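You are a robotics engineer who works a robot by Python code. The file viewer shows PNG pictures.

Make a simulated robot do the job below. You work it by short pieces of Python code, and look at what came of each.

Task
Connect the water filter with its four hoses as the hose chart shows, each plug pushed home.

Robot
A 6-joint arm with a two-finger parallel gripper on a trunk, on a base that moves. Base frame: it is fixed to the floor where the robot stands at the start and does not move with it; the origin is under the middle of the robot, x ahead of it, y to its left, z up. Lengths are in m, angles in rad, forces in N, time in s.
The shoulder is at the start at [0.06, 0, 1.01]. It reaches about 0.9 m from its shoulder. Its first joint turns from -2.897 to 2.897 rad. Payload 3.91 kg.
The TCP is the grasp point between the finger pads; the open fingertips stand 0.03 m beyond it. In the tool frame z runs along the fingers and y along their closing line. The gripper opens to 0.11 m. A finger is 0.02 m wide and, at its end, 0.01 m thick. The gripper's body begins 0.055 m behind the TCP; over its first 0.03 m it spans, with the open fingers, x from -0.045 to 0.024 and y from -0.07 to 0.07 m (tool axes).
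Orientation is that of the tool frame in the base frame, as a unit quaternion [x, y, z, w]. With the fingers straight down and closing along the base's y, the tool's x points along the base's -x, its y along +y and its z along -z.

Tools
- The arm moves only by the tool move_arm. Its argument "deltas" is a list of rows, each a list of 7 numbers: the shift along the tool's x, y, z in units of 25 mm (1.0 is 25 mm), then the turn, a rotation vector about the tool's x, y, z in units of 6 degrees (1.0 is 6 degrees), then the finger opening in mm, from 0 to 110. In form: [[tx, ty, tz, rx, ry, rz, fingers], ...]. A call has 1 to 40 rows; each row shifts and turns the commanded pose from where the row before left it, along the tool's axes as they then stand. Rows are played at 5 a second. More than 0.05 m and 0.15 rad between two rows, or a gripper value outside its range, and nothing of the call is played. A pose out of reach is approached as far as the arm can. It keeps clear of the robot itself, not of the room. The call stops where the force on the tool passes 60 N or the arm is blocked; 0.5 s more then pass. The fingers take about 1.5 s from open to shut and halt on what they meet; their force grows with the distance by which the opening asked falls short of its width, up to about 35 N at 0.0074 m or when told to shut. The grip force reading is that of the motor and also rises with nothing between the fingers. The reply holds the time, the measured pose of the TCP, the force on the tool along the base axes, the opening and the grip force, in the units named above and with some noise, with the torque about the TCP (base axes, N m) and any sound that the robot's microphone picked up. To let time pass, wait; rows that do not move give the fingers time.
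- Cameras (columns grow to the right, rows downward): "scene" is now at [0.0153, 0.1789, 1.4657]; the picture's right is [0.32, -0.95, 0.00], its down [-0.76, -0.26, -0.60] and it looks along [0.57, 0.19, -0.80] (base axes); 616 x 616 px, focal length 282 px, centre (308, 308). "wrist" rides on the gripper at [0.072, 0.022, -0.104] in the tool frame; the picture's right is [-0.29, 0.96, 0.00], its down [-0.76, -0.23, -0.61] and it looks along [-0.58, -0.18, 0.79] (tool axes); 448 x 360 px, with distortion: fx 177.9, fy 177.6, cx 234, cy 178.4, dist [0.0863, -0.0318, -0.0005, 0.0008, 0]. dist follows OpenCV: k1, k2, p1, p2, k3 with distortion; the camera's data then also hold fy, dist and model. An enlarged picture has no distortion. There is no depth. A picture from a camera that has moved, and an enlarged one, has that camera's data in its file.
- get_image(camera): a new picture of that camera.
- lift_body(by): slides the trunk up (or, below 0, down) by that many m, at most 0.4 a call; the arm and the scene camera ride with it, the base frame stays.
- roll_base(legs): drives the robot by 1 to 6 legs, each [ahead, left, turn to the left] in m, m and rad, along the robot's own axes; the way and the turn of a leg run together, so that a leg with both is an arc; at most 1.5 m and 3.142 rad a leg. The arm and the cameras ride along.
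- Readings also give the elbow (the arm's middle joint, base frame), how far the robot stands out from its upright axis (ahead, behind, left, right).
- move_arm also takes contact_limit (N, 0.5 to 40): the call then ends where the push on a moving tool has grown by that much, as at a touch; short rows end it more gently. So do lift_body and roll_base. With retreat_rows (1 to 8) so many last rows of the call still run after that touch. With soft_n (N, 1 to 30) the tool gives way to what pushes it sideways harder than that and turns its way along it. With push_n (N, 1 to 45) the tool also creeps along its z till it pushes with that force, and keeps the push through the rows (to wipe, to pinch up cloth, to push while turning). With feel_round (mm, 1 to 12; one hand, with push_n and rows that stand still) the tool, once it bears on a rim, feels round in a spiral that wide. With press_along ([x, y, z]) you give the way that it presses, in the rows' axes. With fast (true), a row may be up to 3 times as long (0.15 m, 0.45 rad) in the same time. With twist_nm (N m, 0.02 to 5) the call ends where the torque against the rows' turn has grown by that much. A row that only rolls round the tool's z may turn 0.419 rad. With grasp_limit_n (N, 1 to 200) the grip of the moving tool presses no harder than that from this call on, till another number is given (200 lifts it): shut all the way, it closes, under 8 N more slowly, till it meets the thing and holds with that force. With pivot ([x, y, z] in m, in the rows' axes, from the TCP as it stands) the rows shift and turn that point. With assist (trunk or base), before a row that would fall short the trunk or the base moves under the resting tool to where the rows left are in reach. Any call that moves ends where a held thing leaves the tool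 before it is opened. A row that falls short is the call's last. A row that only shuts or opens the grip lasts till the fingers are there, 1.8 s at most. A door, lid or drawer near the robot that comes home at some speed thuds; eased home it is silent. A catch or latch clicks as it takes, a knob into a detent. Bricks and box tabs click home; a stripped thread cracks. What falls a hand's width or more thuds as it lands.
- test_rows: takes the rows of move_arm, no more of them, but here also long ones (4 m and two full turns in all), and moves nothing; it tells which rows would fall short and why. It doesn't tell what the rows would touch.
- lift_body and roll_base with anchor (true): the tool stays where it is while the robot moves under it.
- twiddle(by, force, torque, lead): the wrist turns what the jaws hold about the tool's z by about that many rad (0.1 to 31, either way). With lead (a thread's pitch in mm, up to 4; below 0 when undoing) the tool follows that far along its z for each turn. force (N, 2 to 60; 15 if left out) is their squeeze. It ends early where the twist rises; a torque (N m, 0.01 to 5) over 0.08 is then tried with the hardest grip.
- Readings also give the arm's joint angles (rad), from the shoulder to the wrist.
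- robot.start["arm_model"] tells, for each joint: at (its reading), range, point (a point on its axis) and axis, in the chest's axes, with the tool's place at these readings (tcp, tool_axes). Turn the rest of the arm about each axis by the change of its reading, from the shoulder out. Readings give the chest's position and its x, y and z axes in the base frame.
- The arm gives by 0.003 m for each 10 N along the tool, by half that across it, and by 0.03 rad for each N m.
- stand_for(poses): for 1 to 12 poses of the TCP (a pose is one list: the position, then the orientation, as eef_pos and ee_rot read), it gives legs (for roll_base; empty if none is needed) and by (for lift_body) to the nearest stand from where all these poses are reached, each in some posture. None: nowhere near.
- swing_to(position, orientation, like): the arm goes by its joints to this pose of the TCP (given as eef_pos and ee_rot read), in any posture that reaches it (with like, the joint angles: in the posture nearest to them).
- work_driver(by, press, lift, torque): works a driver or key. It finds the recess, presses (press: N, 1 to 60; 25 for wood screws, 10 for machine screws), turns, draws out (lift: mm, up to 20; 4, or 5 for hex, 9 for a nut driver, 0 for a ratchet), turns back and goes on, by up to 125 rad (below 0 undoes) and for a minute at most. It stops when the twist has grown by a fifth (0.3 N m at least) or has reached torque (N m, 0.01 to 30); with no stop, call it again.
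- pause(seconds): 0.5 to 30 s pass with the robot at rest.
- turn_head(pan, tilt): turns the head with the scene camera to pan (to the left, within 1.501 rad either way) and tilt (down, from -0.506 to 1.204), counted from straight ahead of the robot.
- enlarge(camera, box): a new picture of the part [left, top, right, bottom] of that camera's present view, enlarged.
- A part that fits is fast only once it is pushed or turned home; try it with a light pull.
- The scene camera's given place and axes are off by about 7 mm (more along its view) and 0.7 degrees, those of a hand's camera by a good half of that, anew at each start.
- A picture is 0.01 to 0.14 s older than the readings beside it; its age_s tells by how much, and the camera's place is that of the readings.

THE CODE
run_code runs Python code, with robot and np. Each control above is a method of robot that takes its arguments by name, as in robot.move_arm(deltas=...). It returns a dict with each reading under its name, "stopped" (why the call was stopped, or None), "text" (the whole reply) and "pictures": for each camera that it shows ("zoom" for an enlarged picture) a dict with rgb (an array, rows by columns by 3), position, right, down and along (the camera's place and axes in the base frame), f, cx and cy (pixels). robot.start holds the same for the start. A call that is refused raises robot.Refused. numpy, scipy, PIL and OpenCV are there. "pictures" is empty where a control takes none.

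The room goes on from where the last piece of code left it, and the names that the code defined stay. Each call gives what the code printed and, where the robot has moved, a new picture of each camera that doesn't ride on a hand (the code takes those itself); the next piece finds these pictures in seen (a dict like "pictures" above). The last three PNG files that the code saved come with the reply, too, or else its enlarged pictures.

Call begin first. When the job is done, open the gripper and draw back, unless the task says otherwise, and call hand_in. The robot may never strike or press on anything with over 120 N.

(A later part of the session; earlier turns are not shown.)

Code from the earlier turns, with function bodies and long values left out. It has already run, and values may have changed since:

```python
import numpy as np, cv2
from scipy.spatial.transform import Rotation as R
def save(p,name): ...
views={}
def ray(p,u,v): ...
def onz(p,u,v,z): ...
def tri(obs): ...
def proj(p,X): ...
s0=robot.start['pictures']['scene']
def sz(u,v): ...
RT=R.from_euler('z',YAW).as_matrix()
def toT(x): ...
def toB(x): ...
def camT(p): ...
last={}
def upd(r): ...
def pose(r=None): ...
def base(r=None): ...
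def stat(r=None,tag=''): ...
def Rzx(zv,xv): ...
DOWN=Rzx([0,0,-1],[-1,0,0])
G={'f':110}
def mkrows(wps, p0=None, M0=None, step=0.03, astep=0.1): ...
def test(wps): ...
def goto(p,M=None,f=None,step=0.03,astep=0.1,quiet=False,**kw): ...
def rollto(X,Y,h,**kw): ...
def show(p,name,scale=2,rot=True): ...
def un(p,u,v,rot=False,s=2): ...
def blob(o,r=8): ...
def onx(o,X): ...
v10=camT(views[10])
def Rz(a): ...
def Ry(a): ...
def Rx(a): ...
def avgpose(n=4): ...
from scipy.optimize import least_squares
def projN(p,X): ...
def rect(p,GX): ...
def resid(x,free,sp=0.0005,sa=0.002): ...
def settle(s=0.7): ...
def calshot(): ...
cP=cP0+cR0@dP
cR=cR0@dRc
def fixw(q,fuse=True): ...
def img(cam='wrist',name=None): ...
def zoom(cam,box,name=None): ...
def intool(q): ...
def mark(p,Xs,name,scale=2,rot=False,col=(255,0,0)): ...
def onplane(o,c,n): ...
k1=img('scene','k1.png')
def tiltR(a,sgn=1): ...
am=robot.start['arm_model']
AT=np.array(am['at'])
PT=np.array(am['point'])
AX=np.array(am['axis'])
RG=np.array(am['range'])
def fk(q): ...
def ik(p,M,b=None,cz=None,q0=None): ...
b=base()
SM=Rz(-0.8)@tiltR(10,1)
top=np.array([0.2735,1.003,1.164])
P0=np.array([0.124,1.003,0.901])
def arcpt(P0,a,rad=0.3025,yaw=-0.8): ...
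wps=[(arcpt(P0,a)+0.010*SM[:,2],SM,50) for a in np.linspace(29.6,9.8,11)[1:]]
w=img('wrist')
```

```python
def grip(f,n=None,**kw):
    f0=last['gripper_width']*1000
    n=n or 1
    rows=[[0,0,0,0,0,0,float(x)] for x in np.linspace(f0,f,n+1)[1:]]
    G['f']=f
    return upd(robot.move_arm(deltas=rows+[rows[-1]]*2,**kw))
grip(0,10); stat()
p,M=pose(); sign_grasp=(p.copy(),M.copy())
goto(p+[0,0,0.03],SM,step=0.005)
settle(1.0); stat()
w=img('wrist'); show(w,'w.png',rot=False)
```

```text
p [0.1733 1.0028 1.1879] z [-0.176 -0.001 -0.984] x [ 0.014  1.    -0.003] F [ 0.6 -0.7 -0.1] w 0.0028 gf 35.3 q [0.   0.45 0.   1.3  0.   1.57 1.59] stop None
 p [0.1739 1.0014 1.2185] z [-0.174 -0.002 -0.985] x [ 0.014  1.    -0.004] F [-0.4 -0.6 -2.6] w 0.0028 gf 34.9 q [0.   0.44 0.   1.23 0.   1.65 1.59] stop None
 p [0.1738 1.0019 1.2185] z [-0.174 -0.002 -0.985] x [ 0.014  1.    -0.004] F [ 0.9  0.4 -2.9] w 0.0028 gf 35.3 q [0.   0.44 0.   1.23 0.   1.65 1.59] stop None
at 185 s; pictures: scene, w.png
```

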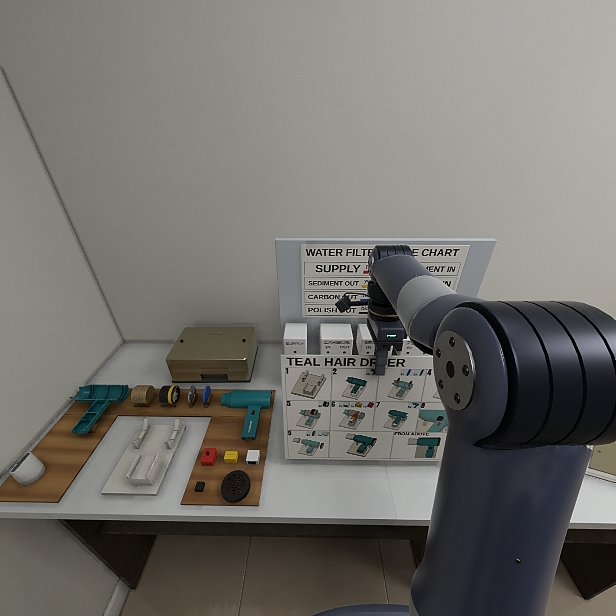

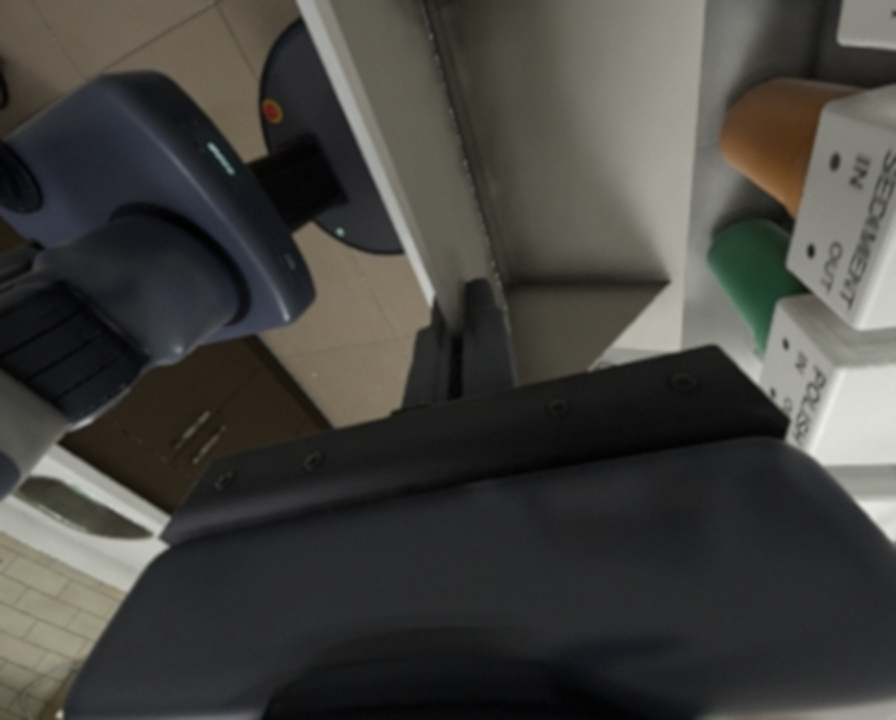

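```python
goto([0.11,1.002,1.25],SM,step=0.008)
upd(robot.roll_base(legs=[[-0.35,0,0]])); print(base()); stat()
upd(robot.roll_base(legs=[[0,0,1.57]])); print(base()); stat()
b=base()
rollto(-0.66,-0.145,3.14); stat()
settle(); w=img('wrist'); show(w,'w.png',rot=False)
```

```text
p [0.1085 1.0025 1.2487] z [-0.172 -0.001 -0.985] x [ 0.014  1.    -0.003] F [-0.4  0.  -3.3] w 0.0028 gf 34.8 q [0.   0.24 0.   1.38 0.   1.69 1.59] stop None
[-0.6658  0.9946  0.0156]
 p [-0.2436  1.0008  1.2488] z [-0.172 -0.001 -0.985] x [ 0.011  1.    -0.003] F [-0.1  0.3 -2.4] w 0.0028 gf 35.2 q [0.   0.24 0.   1.38 0.   1.69 1.59] stop None
[-0.6616  0.9991  1.5736]
 p [-0.6601  1.4135  1.2512] z [ 0.001 -0.173 -0.985] x [-1.     0.025 -0.005] F [ 0.   0.  -2.2] w 0.0028 gf 35.3 q [0.   0.24 0.   1.38 0.   1.69 1.59] stop None
base [-0.661  -0.1463  3.1426] None
 p [-1.0773 -0.1501  1.2504] z [ 0.174  0.001 -0.985] x [-0.022 -1.    -0.005] F [ 0.6  0.1 -2.7] w 0.0028 gf 34.6 q [0.   0.24 0.   1.38 0.   1.69 1.59] stop None
at 204 s; pictures: scene, w.png
```

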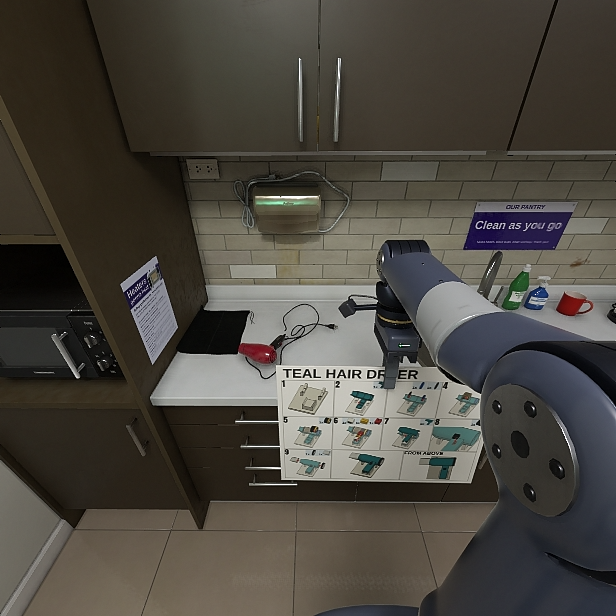

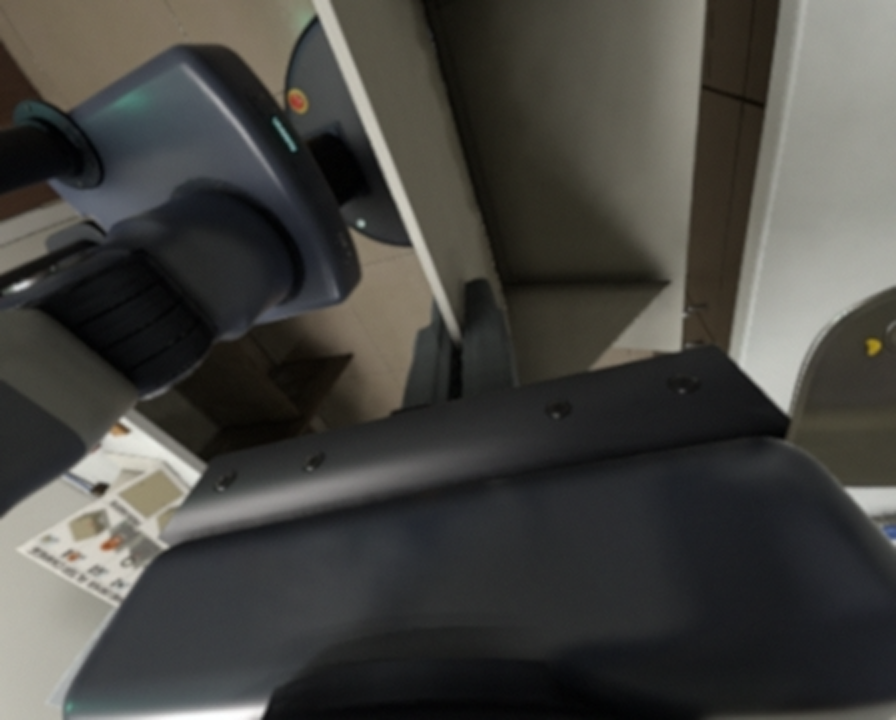

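```python
rollto(-0.95,-0.146,3.1416)
SK=Rz(180)@tiltR(10,1)
goto([-1.409,-0.146,1.245],SK,step=0.008)
settle(); w=img('wrist'); show(w,'w.png',rot=False)
r=goto([-1.409,-0.146,1.17],SK,step=0.003,contact_limit=2)
settle(); stat()
```

```text
base [-0.949  -0.1522  3.1486] None
 p [-1.4089 -0.1446  1.246 ] z [ 0.177  0.004 -0.984] x [-0.    -1.    -0.004] F [-0.  -0.1 -2.2] w 0.0028 gf 34.9 q [ 0.02  0.36  0.    1.25 -0.    1.71  1.56] stop None
 p [-1.4089 -0.1479  1.1875] z [ 0.176  0.002 -0.984] x [-0.    -1.    -0.002] F [ 0.1 -0.6 -2.5] w 0.0028 gf 35.0 q [0.01 0.39 0.   1.38 0.   1.55 1.56] stop stopped in row 22: the force on the tool changed by as much as was asked; the commanded pose now lies on the row's line, as far along as the tool got
 p [-1.4089 -0.1479  1.1876] z [ 0.177 -0.001 -0.984] x [-0.001 -1.     0.001] F [-0.1  0.  -1.8] w 0.0028 gf 34.3 q [0.01 0.39 0.   1.38 0.   1.55 1.56] stop None
at 214 s; pictures: scene, w.png
```

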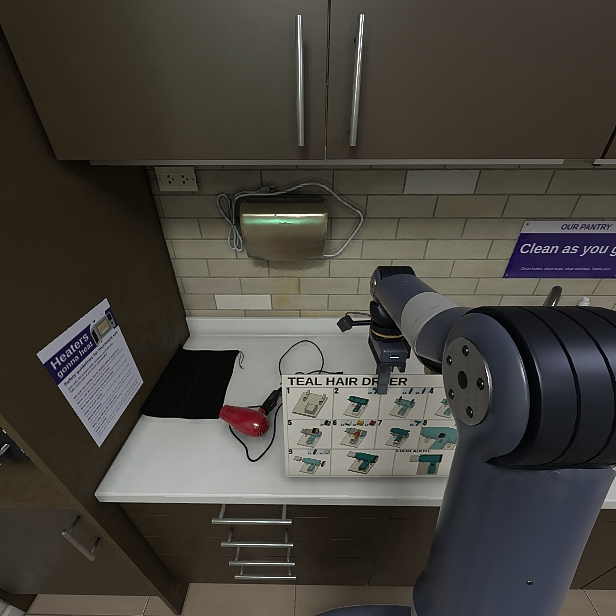

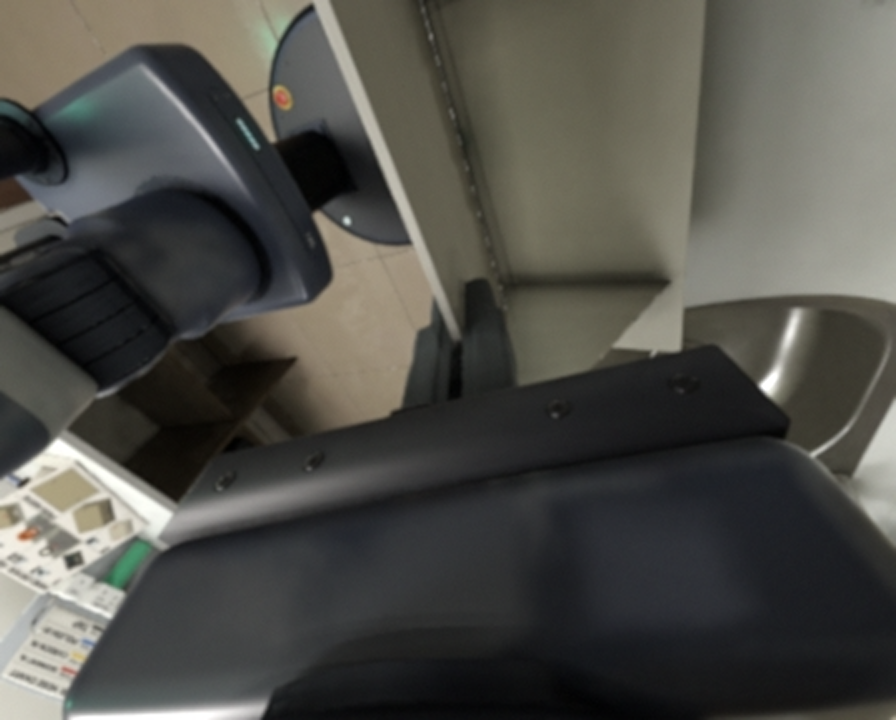

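```python
def rel(d,f=None,n=1,**kw):
    if f is not None: G['f']=f
    p,M=pose(); v=M.T@np.array(d,float)/n/0.025
    return upd(robot.move_arm(deltas=[[float(v[0]),float(v[1]),float(v[2]),0,0,0,G['f']]]*n,**kw))
rel([0,0,-0.0007]); settle(); stat()
grip(50,12); stat()
PK=np.array([-1.409+0.0495,-0.147,0.901])
wps=[(arcpt(PK,a,yaw=180)+0.010*SK[:,2],SK,50) for a in np.linspace(9.8,29.6,11)[1:]]
upd(robot.move_arm(deltas=mkrows(wps,step=0.005),contact_limit=6)); stat()
settle(); w=img('wrist'); show(w,'w.png',rot=False)
```

```text
p [-1.409  -0.1492  1.1881] z [ 0.177 -0.001 -0.984] x [ 0.002 -1.     0.001] F [-0.2 -1.3  0.3] w 0.0028 gf 35.2 q [ 0.01  0.39  0.    1.38 -0.    1.54  1.56] stop None
 p [-1.4079 -0.1484  1.1882] z [ 0.177 -0.004 -0.984] x [-0.001 -1.     0.003] F [0.5 0.6 0.5] w 0.0504 gf 0.3 q [0.01 0.39 0.   1.38 0.   1.54 1.56] stop None
 p [-1.5083 -0.1464  1.1532] z [ 0.172 -0.005 -0.985] x [ 0.002 -1.     0.005] F [ 1.  -0.3  0.2] w 0.0504 gf 0.0 q [0.01 0.68 0.   1.05 0.   1.58 1.56] stop None
at 225 s; pictures: scene, w.png
```

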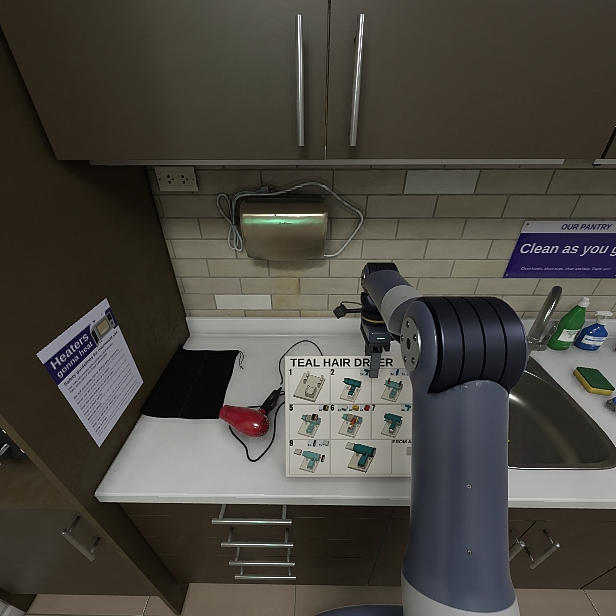

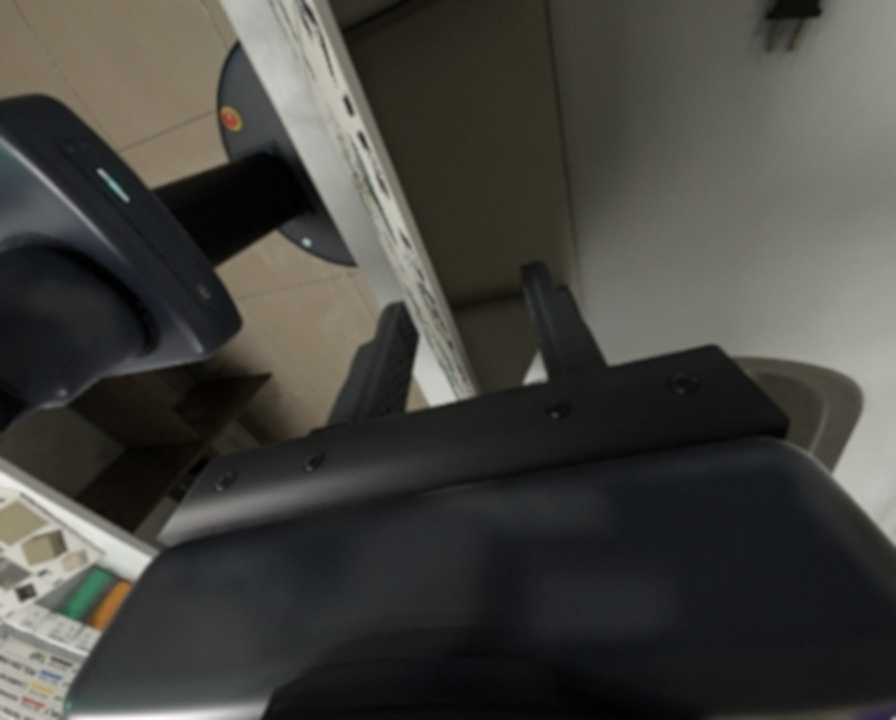

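```python
p,M=pose(); park_pose=(p.copy(),M.copy())
goto(p-0.07*SK[:,2],SK,step=0.01)
goto([-1.33,-0.146,1.26],Rz(180)@DOWN,f=60)
upd(robot.roll_base(legs=[[-0.29,0,0],[0,0,-1.57]])); print(base())
rollto(-0.66,0.95,0.0)
rollto(-0.36,0.95,0.0)
goto([0.02,0.72,1.26],Rz(-30)@DOWN)
settle()
s1=img('scene'); sz1=zoom('scene',[240,300,440,460],'z.png')
```

```text
p [-1.5194 -0.1456  1.222 ] z [ 0.169  0.006 -0.986] x [ 0.002 -1.    -0.006] F [ 0.7 -0.5 -0.1] w 0.0504 gf 0.0 q [ 0.01  0.68  0.    0.84 -0.01  1.78  1.56] stop None
 p [-1.3298 -0.1456  1.2614] z [ 0.003 -0.005 -1.   ] x [ 1.    -0.005  0.003] F [ 0.4 -0.   0.6] w 0.0594 gf 0.0 q [ 0.02  0.05  0.    1.55  0.    1.55 -0.01] stop None
[-0.6595 -0.1504  1.5506]
base [-0.6509  0.9447 -0.0094] None
base [-0.3618  0.9507 -0.0054] None
 p [0.0205 0.7206 1.2582] z [-0.002 -0.002 -1.   ] x [-0.866  0.5    0.001] F [ 0.2 -0.2  0.3] w 0.0594 gf 0.1 q [ 0.61  0.25  0.    1.34 -0.    1.55 -0.09] stop None
at 251 s; pictures: scene, z.png
```

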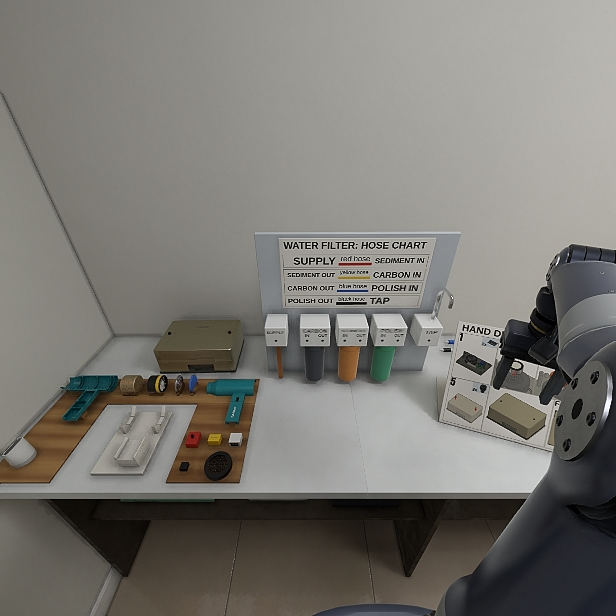

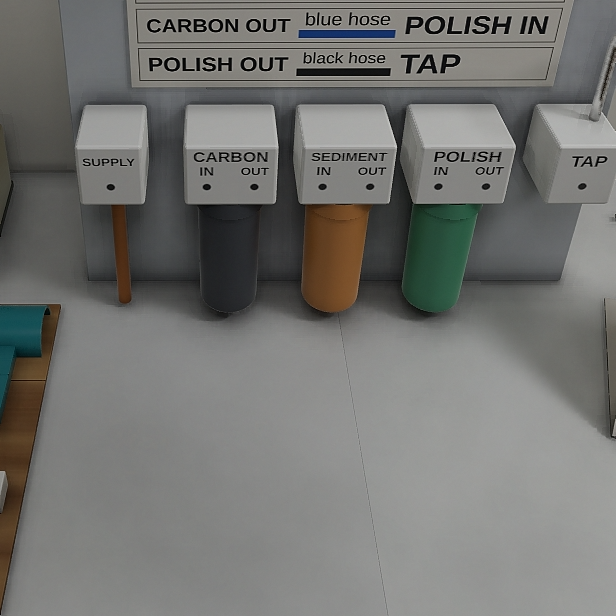

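```python
PORT={'SUP':1.192,'CIN':1.101,'COUT':1.055,'SIN':0.987,'SOUT':0.942,'PIN':0.875,'POUT':0.829,'TAP':0.736}
rollto(-0.33,0.95,0.0)
POBS={k:[] for k in PORT}
def finger_mask_ok(uv):  # raw pixel inside the clear zone
    u,v=uv
    return 190<u<295 and 30<v<(215-(u-150)*0.2)-6
def holeobs(X0,name=None):
    w=img('wrist'); uv=proj(w,X0)
    if not finger_mask_ok(uv): return None
    z=zoom('wrist',[uv[0]-37,uv[1]-30,uv[0]+38,uv[1]+30])
    u,v=proj(z,X0); g=cv2.GaussianBlur(z['rgb'].astype(np.float32).mean(2),(0,0),1.0)
    bg=np.percentile(g[int(v)-45:int(v)+45,int(u)-45:int(u)+45],70)
    n,lab,st,ce=cv2.connectedComponentsWithStats((g<bg*0.6).astype(np.uint8))
    best=None
    for i in range(1,n):
        d=np.hypot(ce[i][0]-u,ce[i][1]-v); fill=st[i,4]/(st[i,2]*st[i,3])
        if st[i,4]>150 and fill>0.65 and d<60 and (best is None or d<best[0]): best=(d,i)
    if best is None: return None
    i=best[1]
    if name: mark(z,[X0],name,rot=True)
    return (z,ce[i][0],ce[i][1]),st[i]
for Mv,X,Z in ((Ry(-35)@DOWN,0.275,1.10),(DOWN,0.295,1.14)):
    Ys=[1.17,1.06,0.95,0.85,0.75]
    if Z>1.12: Ys=Ys[::-1]
    goto([0.2,0.9 if Z>1.12 else 1.0,1.22],Mv,f=110,quiet=True) if Z<1.12 else goto([0.27,0.80,1.2],Mv,quiet=True)
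    for Y in Ys:
        if Y<0.8: Y=0.79
        goto([X,Y,Z+ (0.03 if Y<0.8 else 0)],Mv,quiet=True); settle()
        for k,y in PORT.items():
            o=holeobs(np.array([0.335,y,1.097]),f'h_{k}.png' if k=='SIN' else None)
            if o: POBS[k].append(o[0])
goto([0.2,1.0,1.22],DOWN)
for k,o in POBS.items(): print(k,len(o),tri(o) if len(o)>1 else None,[onx(a,0.335)[1:].round(4) for a in o])
```

```text
base [-0.333   0.9476 -0.0114] None
Traceback (most recent call last):
  File "code31", line 31, in <module>
    o=holeobs(np.array([0.335,y,1.097]),f'h_{k}.png' if k=='SIN' else None)
  File "code31", line 13, in holeobs
    bg=np.percentile(g[int(v)-45:int(v)+45,int(u)-45:int(u)+45],70)
IndexError: index -1 is out of bounds for axis 0 with size 0
at 273 s; pictures: scene, h_SIN.png
```

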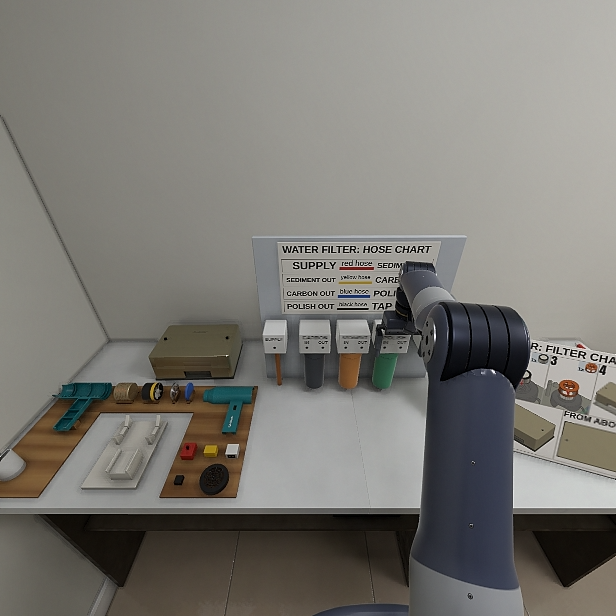

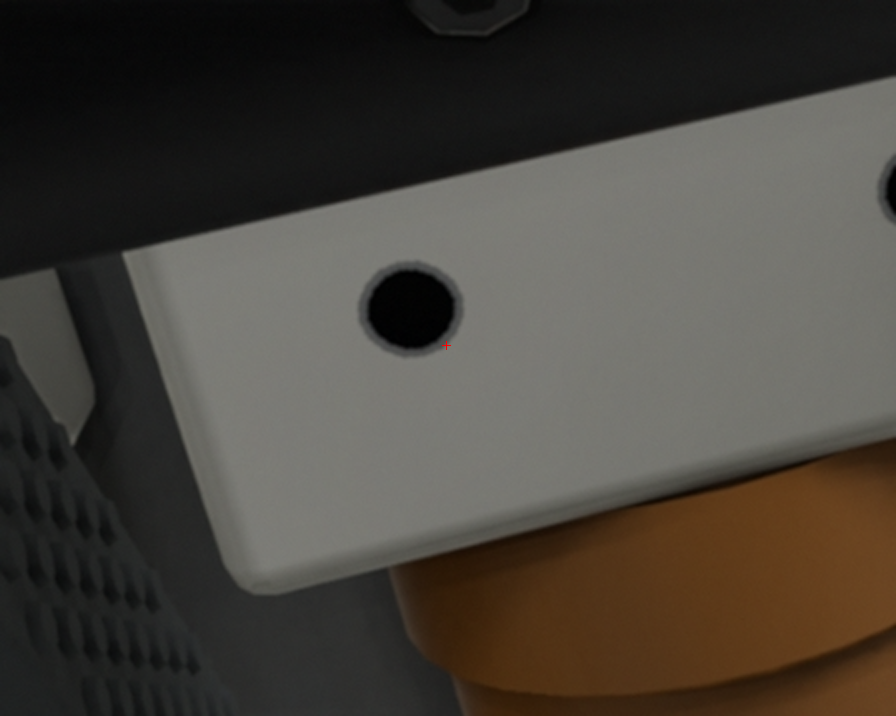

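```python
_ho=holeobs
def holeobs(X0,name=None):
    p,M=pose(); d=M.T@(X0-p)-cP; d=cR.T@d
    if d[2]<=0 or np.hypot(d[0],d[1])/d[2]>0.9: return None
    return _ho(X0,name)
stat()
for Y in [0.80,0.85,0.95,1.06,1.17]:
    goto([0.295,Y,1.14+(0.03 if Y<0.81 else 0)],DOWN,quiet=True); settle()
    for k,y in PORT.items():
        o=holeobs(np.array([0.335,y,1.099]),f'h_{k}.png' if k=='SIN' else None)
        if o: POBS[k].append(o[0])
goto([0.2,1.0,1.22],DOWN)
for k,o in POBS.items(): print(k,len(o),tri(o) if len(o)>1 else None,[onx(a,0.335)[1:].round(4) for a in o])
```

```text
p [0.2931 0.8475 1.1373] z [-0.009  0.016 -1.   ] x [-1.    -0.01   0.008] F [ 0.  -0.1  0.8] w 0.1099 gf 0.2 q [ 0.18  0.81  0.    0.87  0.01  1.47 -0.2 ] stop None
 p [0.1991 1.0003 1.2211] z [-0.002  0.008 -1.   ] x [-1.     0.005  0.002] F [0.8 0.  0.5] w 0.1099 gf 0.1 q [-0.11  0.47  0.    1.16  0.01  1.51  0.1 ] stop None
SUP 2 (array([0.3398, 1.1929, 1.099 ]), [0.0001, 0.0001]) [array([1.1931, 1.1002]), array([1.1929, 1.1052])]
CIN 2 (array([0.339 , 1.1027, 1.0966]), [0.0024, 0.0024]) [array([1.1047, 1.0977]), array([1.0998, 1.102 ])]
COUT 2 (array([0.3351, 1.0546, 1.101 ]), [0.0003, 0.0003]) [array([1.055, 1.101]), array([1.0544, 1.1012])]
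SIN 2 (array([0.3368, 0.989 , 1.1003]), [0.0001, 0.0001]) [array([0.989 , 1.1009]), array([0.9887, 1.1028])]
SOUT 2 (array([0.3362, 0.9431, 1.1004]), [0.0001, 0.0001]) [array([0.9433, 1.1007]), array([0.9433, 1.102 ])]
PIN 2 (array([0.3362, 0.8761, 1.0998]), [0.0003, 0.0003]) [array([0.8763, 1.1001]), array([0.8758, 1.1015])]
POUT 5 (array([0.3355, 0.8297, 1.0997]), [0.0005, 0.0002, 0.0004, 0.0006, 0.0002]) [array([0.8303, 1.1   ]), array([0.8298, 1.0997]), array([0.8295, 1.1011]), array([0.8296, 1.0993]), array([0.83  , 1.1008])]
TAP 2 (array([0.3352, 0.7358, 1.0992]), [0.0001, 0.0001]) [array([0.736 , 1.0993]), array([0.7358, 1.0995])]
at 284 s; pictures: scene, h_SIN.png
```

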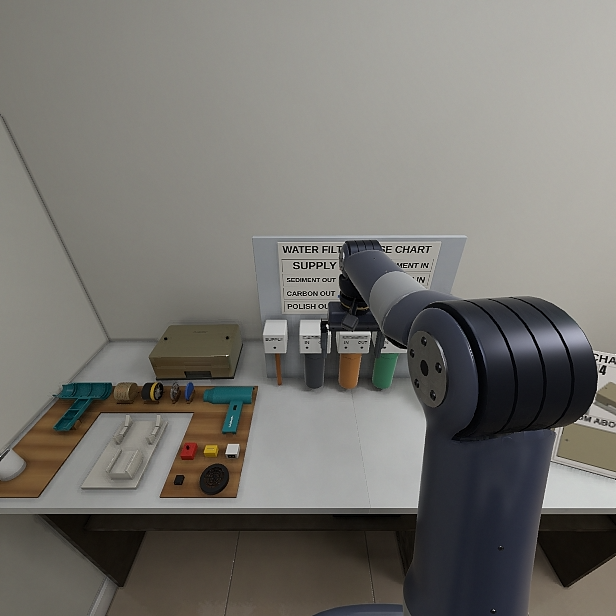

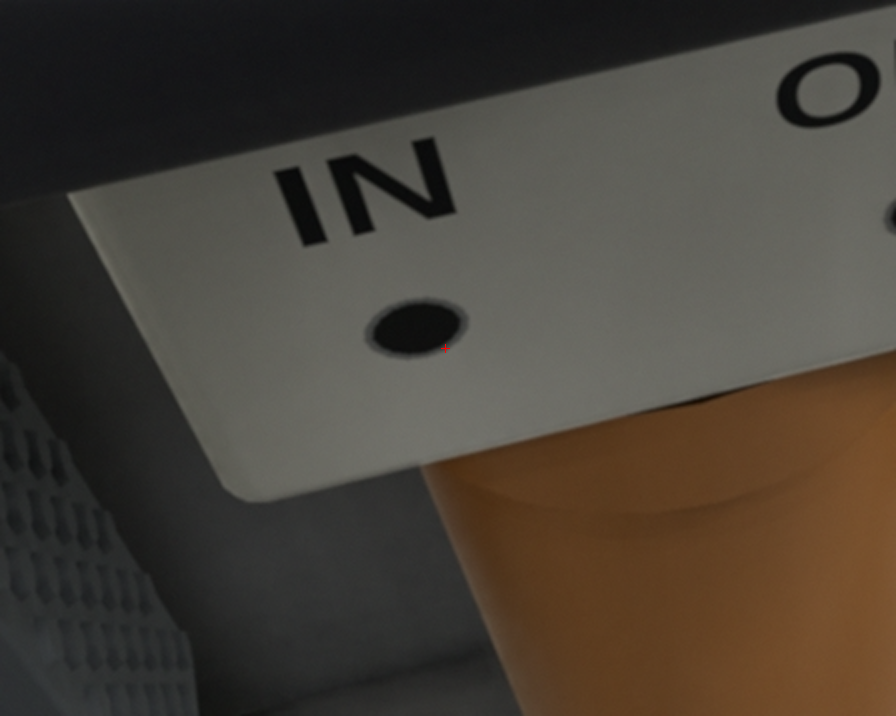

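```python
PY={'SUP':1.193,'CIN':1.1008,'COUT':1.0548,'SIN':0.989,'SOUT':0.9432,'PIN':0.876,'POUT':0.830,'TAP':0.736}
PORT={k:np.array([0.335+0.007*(y-0.74),y,1.100]) for k,y in PY.items()}
sT=camT(s0); v0=camT(views[0])
print('yellow',tri([(sT,267.2,170.1),(v0,466,315)]),onz(sT,267.2,170.1,0.907))
for nm,uv in dict(blk1=(263,182),blk2=(344,236),blu1=(280,182),blu2=(363,237),red1=(268,330),red2=(384,251),tape=(271,205)).items(): print(nm,onz(sT,*uv,0.907))
goto([0.03,0.95,1.27],DOWN,f=110)
upd(robot.roll_base(legs=[[-0.06,0,0]]))
rollto(-0.39,-0.40,0.0)
rollto(0.1,-0.42,1.2)
robot.turn_head(pan=0.0,tilt=0.7)
b=base()
goto([0.45,-0.2,1.25],Rz(30)@DOWN)
settle(); s2=img('scene')
```

```text
yellow (array([0.5535, 0.5847, 0.9391]), [0.0003, 0.0003]) [0.5887 0.6385 0.907 ]
blk1 [0.5244 0.5777 0.907 ]
blk2 [0.5274 0.1588 0.907 ]
blu1 [0.5722 0.5357 0.907 ]
blu2 [0.5677 0.117  0.907 ]
red1 [0.1484 0.0374 0.907 ]
red2 [0.5665 0.0338 0.907 ]
tape [0.4577 0.4388 0.907 ]
 p [0.0319 0.9494 1.2709] z [ 0.001 -0.002 -1.   ] x [-1.    -0.004 -0.001] F [-0.3 -0.1  0.3] w 0.1099 gf 0.0 q [-0.   -0.01  0.    1.58 -0.    1.58 -0.01] stop None
base [-0.381  -0.3559  0.0006] None
base [ 0.0966 -0.4226  1.2006] None
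 p [ 0.4489 -0.2007  1.2499] z [ 0.001 -0.002 -1.   ] x [-0.864 -0.503  0.   ] F [-0.7 -0.3 -0.4] w 0.1099 gf 0.2 q [ 0.73  0.18  0.    1.44 -0.    1.52 -0.06] stop None
at 305 s; pictures: scene
```

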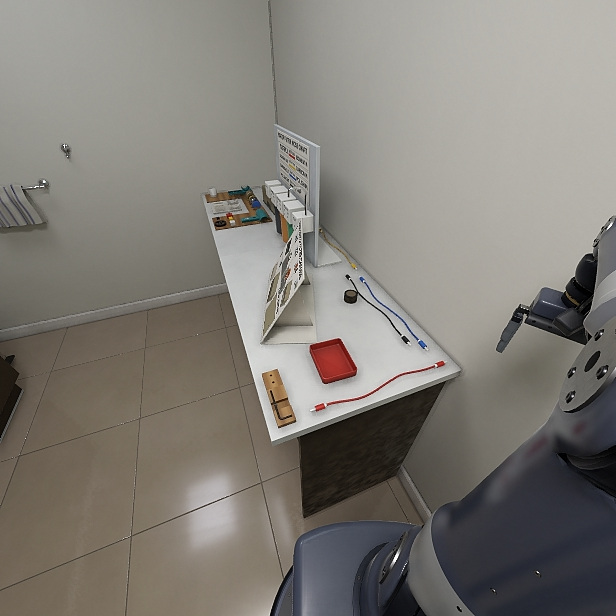

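```python
za=zoom('scene',[300,210,400,310],'za.png')
zb=zoom('scene',[360,300,460,400],'zb.png')
zc=zoom('scene',[280,340,380,440],'zc.png')
print(za['position'])
```

```text
[-0.034  -0.3381  1.6148]
at 305 s; pictures: za.png, zb.png, zc.png
```

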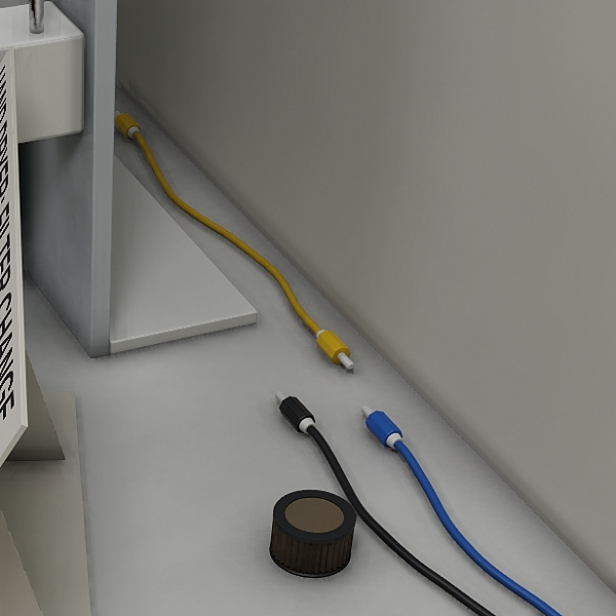

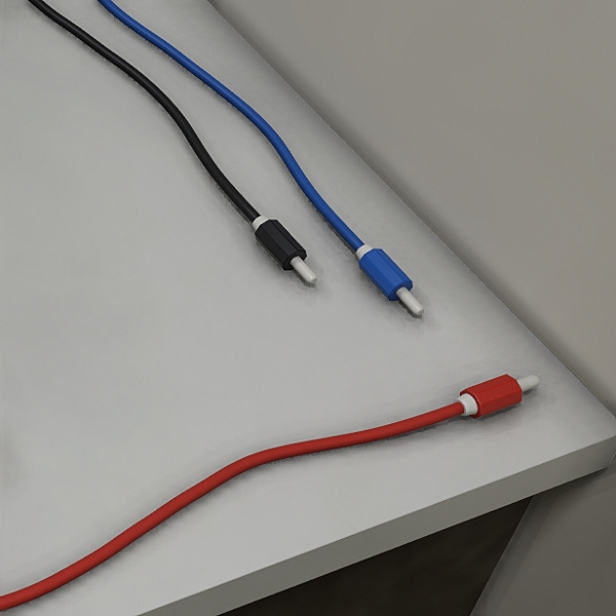

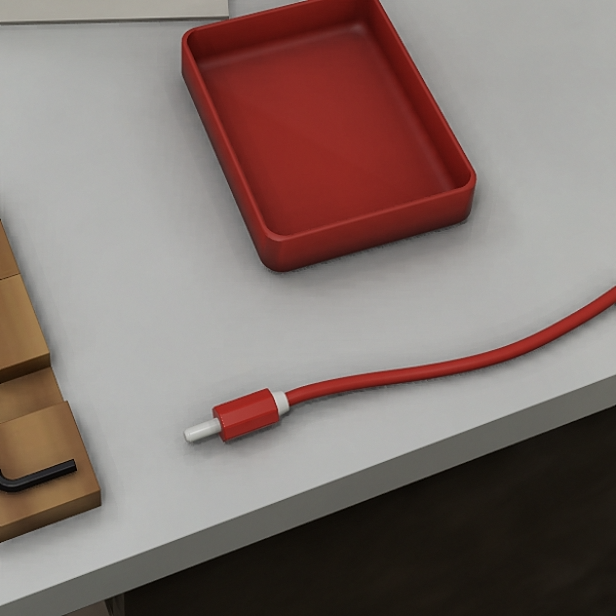

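```python
Z=0.908
for nm,p,uvs in [('yel near',za,[(350,367),(341,355),(324,337)]),('yel far',za,[(122,121),(133,131)]),('blk far',za,[(279,395),(286,403),(304,421)]),('blu far',za,[(365,408),(372,417),(392,437)]),
  ('blk near',zb,[(313,282),(294,260),(265,228)]),('blu near',zb,[(420,314),(400,290),(369,257)]),('red back',zb,[(539,380),(516,387),(474,402)]),('red front',zc,[(185,436),(219,425),(274,405),(288,400)])]:
    print(nm,[onz(p,*uv,Z)[:2] for uv in uvs])
print('table back',onz(zb,616,441,0.9),onz(zb,210,0,0.9),onz(za,616,595,0.9),onz(za,120,90,0.9))
print('board',onz(za,90,357,0.9),onz(za,110,354,0.9),onz(za,257,321,0.9))
print('cap',onz(za,314,560,0.9),'tray',onz(zc,275,270,0.9),onz(zc,472,217,0.9),'wood',onz(zc,100,505,0.9))
print('sign2',onz(s2,262,344,0.9),onz(s2,317,341,0.9),onz(za,77,394,0.9))
```

```text
yel near [array([0.5857, 0.6138]), array([0.5876, 0.6311]), array([0.588 , 0.6589])]
yel far [array([0.5961, 1.0701]), array([0.5971, 1.0465])]
blk far [array([0.5184, 0.5994]), array([0.5183, 0.5881]), array([0.5195, 0.5625])]
blu far [array([0.5688, 0.5611]), array([0.5677, 0.549 ]), array([0.5683, 0.5215])]
blk near [array([0.5223, 0.1305]), array([0.5227, 0.1478]), array([0.5226, 0.174 ])]
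blu near [array([0.5611, 0.0905]), array([0.5625, 0.1083]), array([0.5627, 0.1344])]
red back [array([0.5882, 0.0318]), array([0.574 , 0.0326]), array([0.5473, 0.0328])]
red front [array([0.1197, 0.0357]), array([0.1356, 0.0351]), array([0.1623, 0.035 ]), array([0.1692, 0.035 ])]
table back [ 0.6034 -0.009   0.9   ] [0.6215 0.367  0.9   ] [0.6188 0.3231 0.9   ] [0.6294 1.1514 0.9   ]
board [0.414  0.7104 0.9   ] [0.43   0.7088 0.9   ] [0.5573 0.7109 0.9   ]
cap [0.4554 0.4263 0.9   ] tray [0.1943 0.1047 0.9   ] [0.2983 0.0969 0.9   ] wood [0.0753 0.0235 0.9   ]
sign2 [0.0608 0.3294 0.9   ] [0.241  0.2732 0.9   ] [0.3852 0.6666 0.9   ]
at 305 s; pictures: none, as the robot has not moved
```

```python
print('wall foot',onz(s2,404,467,0),onz(s2,440,515,0), 'panel',onz(s2,303,516,0))
print('chest',onz(s2,296,545,0.97),onz(s2,310,527,0.97),onz(s2,420,523,0.97),base())
def toolfor(d,tilt=0):  # d: stem direction (horizontal); tilt: lean of tool so that it points toward the stem's way
    d=np.array([d[0],d[1],0.]);d/=np.linalg.norm(d);a=np.radians(tilt)
    return Rzx(np.array([0,0,-1.])*np.cos(a)+d*np.sin(a),-d)
M=toolfor([-1,0])
print(ik([0.149,0.035,0.99],M),ik([0.149,0.035,0.93],M))
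goto([0.25,-0.02,1.15],Rz(105)@DOWN,f=50)
goto([0.155,0.035,0.975],M)
settle(); z=zoom('wrist',[170,80,290,176]); show(z,'z.png',rot=False)
```

```text
wall foot [0.6618 0.0314 0.    ] [ 0.6917 -0.2082  0.    ] panel [0.085  0.0274 0.    ]
chest [-0.0132 -0.2274  0.97  ] [ 0.0196 -0.2126  0.97  ] [ 0.2125 -0.2824  0.97  ] [ 0.0966 -0.4226  1.1986]
(array([-0.3 ,  0.62,  0.  ,  1.74, -0.  ,  0.79, -1.65]), 0.0, array([ 0.133, -0.181,  1.454]), array([0.149, 0.035, 1.195])) (array([-0.3 ,  0.76,  0.  ,  1.75, -0.  ,  0.63, -1.65]), 0.0, array([ 0.136, -0.138,  1.424]), array([0.149, 0.035, 1.135]))
 p [ 0.2529 -0.0194  1.1503] z [ 0.003  0.003 -1.   ] x [ 0.254 -0.967 -0.002] F [-0.1 -0.  -0.4] w 0.05 gf 0.0 q [-0.    0.26  0.    1.65  0.    1.22 -0.63] stop None
 p [0.1527 0.0359 0.9754] z [ 0.001 -0.002 -1.   ] x [ 1.    -0.005  0.001] F [-0.8  0.1 -0.6] w 0.05 gf 0.0 q [-0.29  0.65  0.    1.74  0.    0.75 -1.66] stop None
at 313 s; pictures: scene, z.png
```

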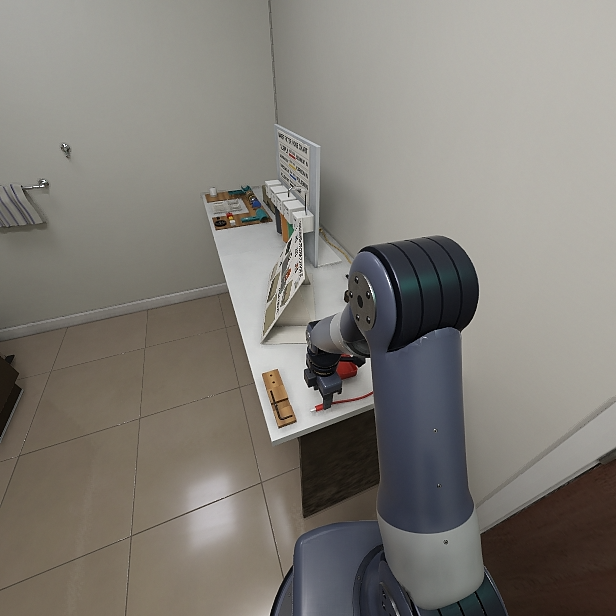

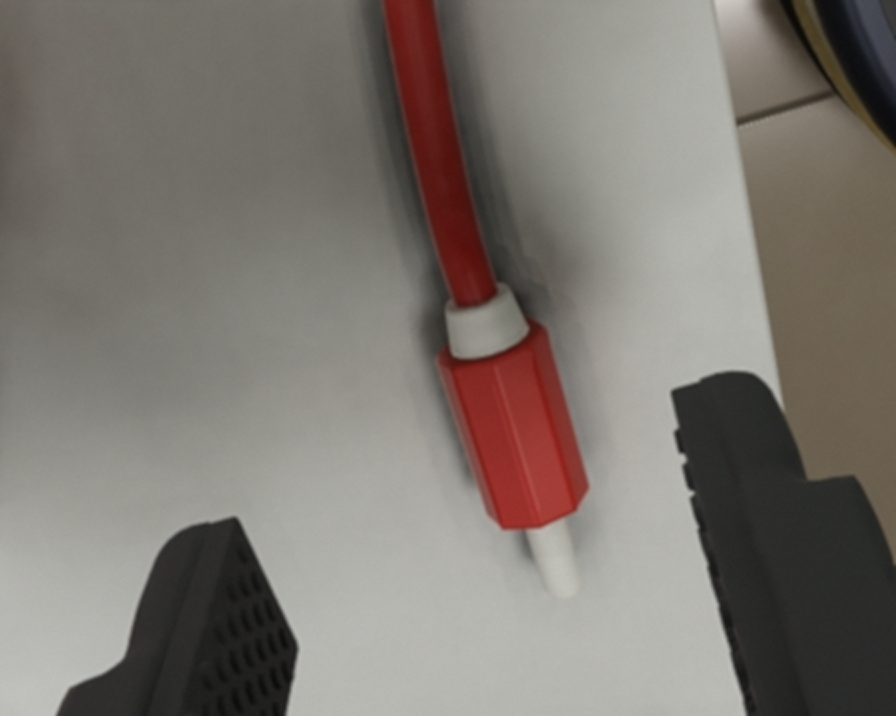

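```python
from scipy.optimize import minimize
def cmask(p,col):
    a=cv2.GaussianBlur(p['rgb'],(0,0),0.8).astype(float); r,g,b=a[...,0],a[...,1],a[...,2]; s=r+g+b+1
    if col=='red': return (r/s>0.46)&(g/s<0.29)&(s>40)
    if col=='blue': return (b/s>0.45)&(s>40)
    if col=='yellow': return (b/s<0.22)&(g/s>0.33)&(s>60)
    if col=='black': return s<0.42*np.percentile(s,70)
def axisdir(yaw,pitch=0): return np.array([np.cos(yaw)*np.cos(pitch),np.sin(yaw)*np.cos(pitch),np.sin(pitch)])
def circ(c,d,r,n=24):
    e1=np.cross(d,[0.01,0.02,1]);e1/=np.linalg.norm(e1);e2=np.cross(d,e1);t=np.linspace(0,2*np.pi,n,endpoint=False)
    return c+r*(np.cos(t)[:,None]*e1+np.sin(t)[:,None]*e2)
PL=dict(L=0.027,r=0.0085,S=0.016,rs=0.0035,C=0.007)
def hull(p,c,d,a0,a1,r0,r1=None):
    r1=r1 or r0
    uv,_=projN(p,np.r_[circ(c+a0*d,d,r0),circ(c+a1*d,d,r1)])
    return cv2.convexHull(uv.astype(np.float32))[:,0]
def draw(p,c,d,name,scale=2,extra=(),rot=False):
    a=cv2.resize(p['rgb'],None,fx=scale,fy=scale,interpolation=cv2.INTER_CUBIC).copy(); L=PL['L']
    for hh in (hull(p,c,d,-L/2,L/2,PL['r']),hull(p,c,d,L/2,L/2+PL['S'],PL['rs']),hull(p,c,d,-L/2-PL['C'],-L/2,0.005,0.0065)):
        cv2.polylines(a,[np.round(((hh+0.5)*scale-0.5)*8).astype(np.int32)],True,(0,255,0),1,cv2.LINE_AA,3)
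    for X in extra:
        u,v=(proj(p,X)+0.5)*scale-0.5; cv2.drawMarker(a,(int(round(u)),int(round(v))),(255,0,255),cv2.MARKER_CROSS,11,1)
    if rot: a=np.ascontiguousarray(a[::-1,::-1])
    save(a,name)
def bodycontour(p,col,c):
    m=cmask(p,col).astype(np.uint8); m=cv2.morphologyEx(m,cv2.MORPH_CLOSE,np.ones((3,3)))
    n,lab,st,ce=cv2.connectedComponentsWithStats(m); uv=proj(p,c)
    cand=[i for i in range(1,n) if st[i,4]>400]
    i=min(cand,key=lambda i:np.linalg.norm(ce[i]-uv))
    cs,_=cv2.findContours((lab==i).astype(np.uint8),cv2.RETR_EXTERNAL,cv2.CHAIN_APPROX_NONE)
    return cv2.convexHull(cs[0])[:,0].astype(float)
DIRS=np.stack([np.cos(np.arange(32)*np.pi/16),np.sin(np.arange(32)*np.pi/16)],1)
def fitplug(ps,col,c0,yaw0,freez=False,freedim=False):
    hs=[(bodycontour(p,col,c0)@DIRS.T).max(0)+0.4 for p in ps]
    def f(x):
        c=x[:3];d=axisdir(x[3],x[4]); out=[]
        for p,h_ in zip(ps,hs): out.append((hull(p,c,d,-x[5]/2,x[5]/2,x[6])@DIRS.T).max(0)-h_)
        out.append([(x[2]-c0[2])/(0.01 if freez else 0.00002),x[4]/(0.3 if freez else 0.001),(x[5]-PL['L'])/(0.01 if freedim else 0.00002),(x[6]-PL['r'])/(0.01 if freedim else 0.00002)])
        return np.concatenate(out)
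    s=least_squares(f,np.r_[c0,yaw0,0,PL['L'],PL['r']],x_scale=[.001]*3+[.05,.05,.001,.001],diff_step=None,jac=lambda x:np.stack([(f(x+e)-f(x-e))/(2*e.sum()) for e in np.diag([1e-4]*3+[3e-3,3e-3,1e-4,1e-4])],1),loss='soft_l1')
    print('fit',s.x,'yaw',np.degrees(s.x[3]).round(1),'rms px',np.sqrt(np.mean(s.fun**2)).round(2))
    return s.x[:3],axisdir(s.x[3],s.x[4]),s.x
zr1=z
goto([0.10,0.035,0.99],M); settle(); zr2=zoom('wrist',[170,40,290,136])
c,d,x=fitplug([zr1,zr2],'red',np.array([0.149,0.035,0.9085]),np.pi,True,True)
PL['L'],PL['r']=x[5],x[6]
draw(zr1,c,d,'a.png');draw(zr2,c,d,'b.png')
```

```text
p [0.0997 0.0355 0.9907] z [-0.003  0.005 -1.   ] x [ 1.    -0.007 -0.004] F [-0.4  0.1  1. ] w 0.05 gf 0.0 q [-0.42  0.61  0.    1.74  0.    0.78 -1.52] stop None
fit [ 0.1461  0.0297  0.907   3.13   -0.0502  0.0253  0.0076] yaw 179.3 rms px 0.7
at 314 s; pictures: scene, a.png, b.png
```

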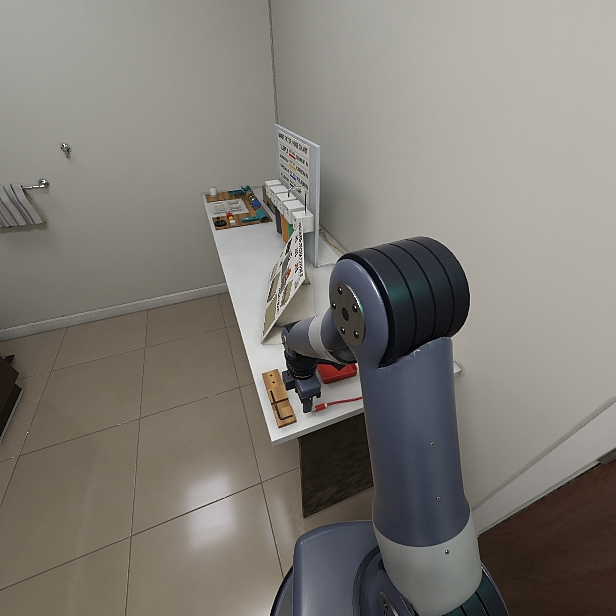

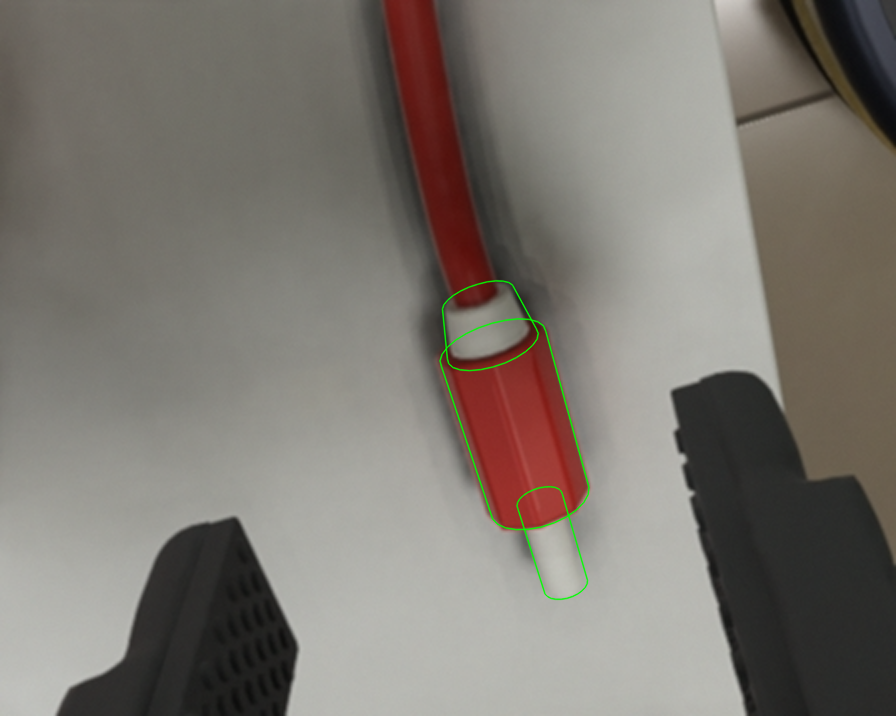

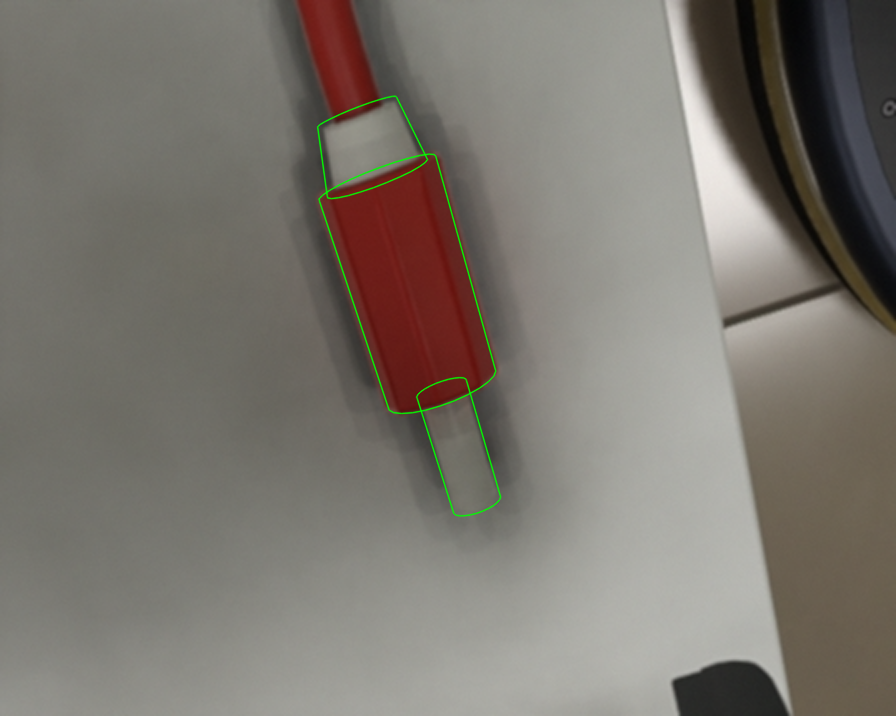

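```python
PL.update(L=0.0255,r=0.0076,rs=0.0032,S=0.016)
def finego(p,M,tol=0.0012,**kw):
    r=goto(p,M,quiet=True,**kw)
    if r['stopped']: return r
    settle(0.5)
    if np.linalg.norm(pose()[0]-p)>tol*2: r=goto(p,M,quiet=True,**kw); settle(0.5)
    return r
d=axisdir(np.radians(179.6)); M=toolfor(d); cg=c-0.001*d
finego([cg[0],cg[1],0.95],M,f=36,step=0.015)
z=zoom('wrist',[180,110,290,198]); draw(z,c,d,'a.png',extra=[np.r_[pose()[0][:2],0.907]])
r=goto([cg[0],cg[1],0.922],M,step=0.002,contact_limit=3); settle(); stat()
```

```text
p [0.1462 0.0294 0.9318] z [ 0.004  0.001 -1.   ] x [ 1.    -0.005  0.004] F [-0.4 -0.  -0.3] w 0.0361 gf 0.1 q [-0.3   0.75  0.    1.77 -0.    0.62 -1.63] stop stopped in row 13: the force on the tool changed by as much as was asked; the commanded pose now lies on the row's line, as far along as the tool got
 p [0.1462 0.0296 0.932 ] z [ 0.004  0.001 -1.   ] x [ 1.    -0.005  0.004] F [ 0.1 -0.4 -0.1] w 0.0361 gf 0.0 q [-0.3   0.75  0.    1.77 -0.    0.62 -1.63] stop None
at 320 s; pictures: scene, a.png
```

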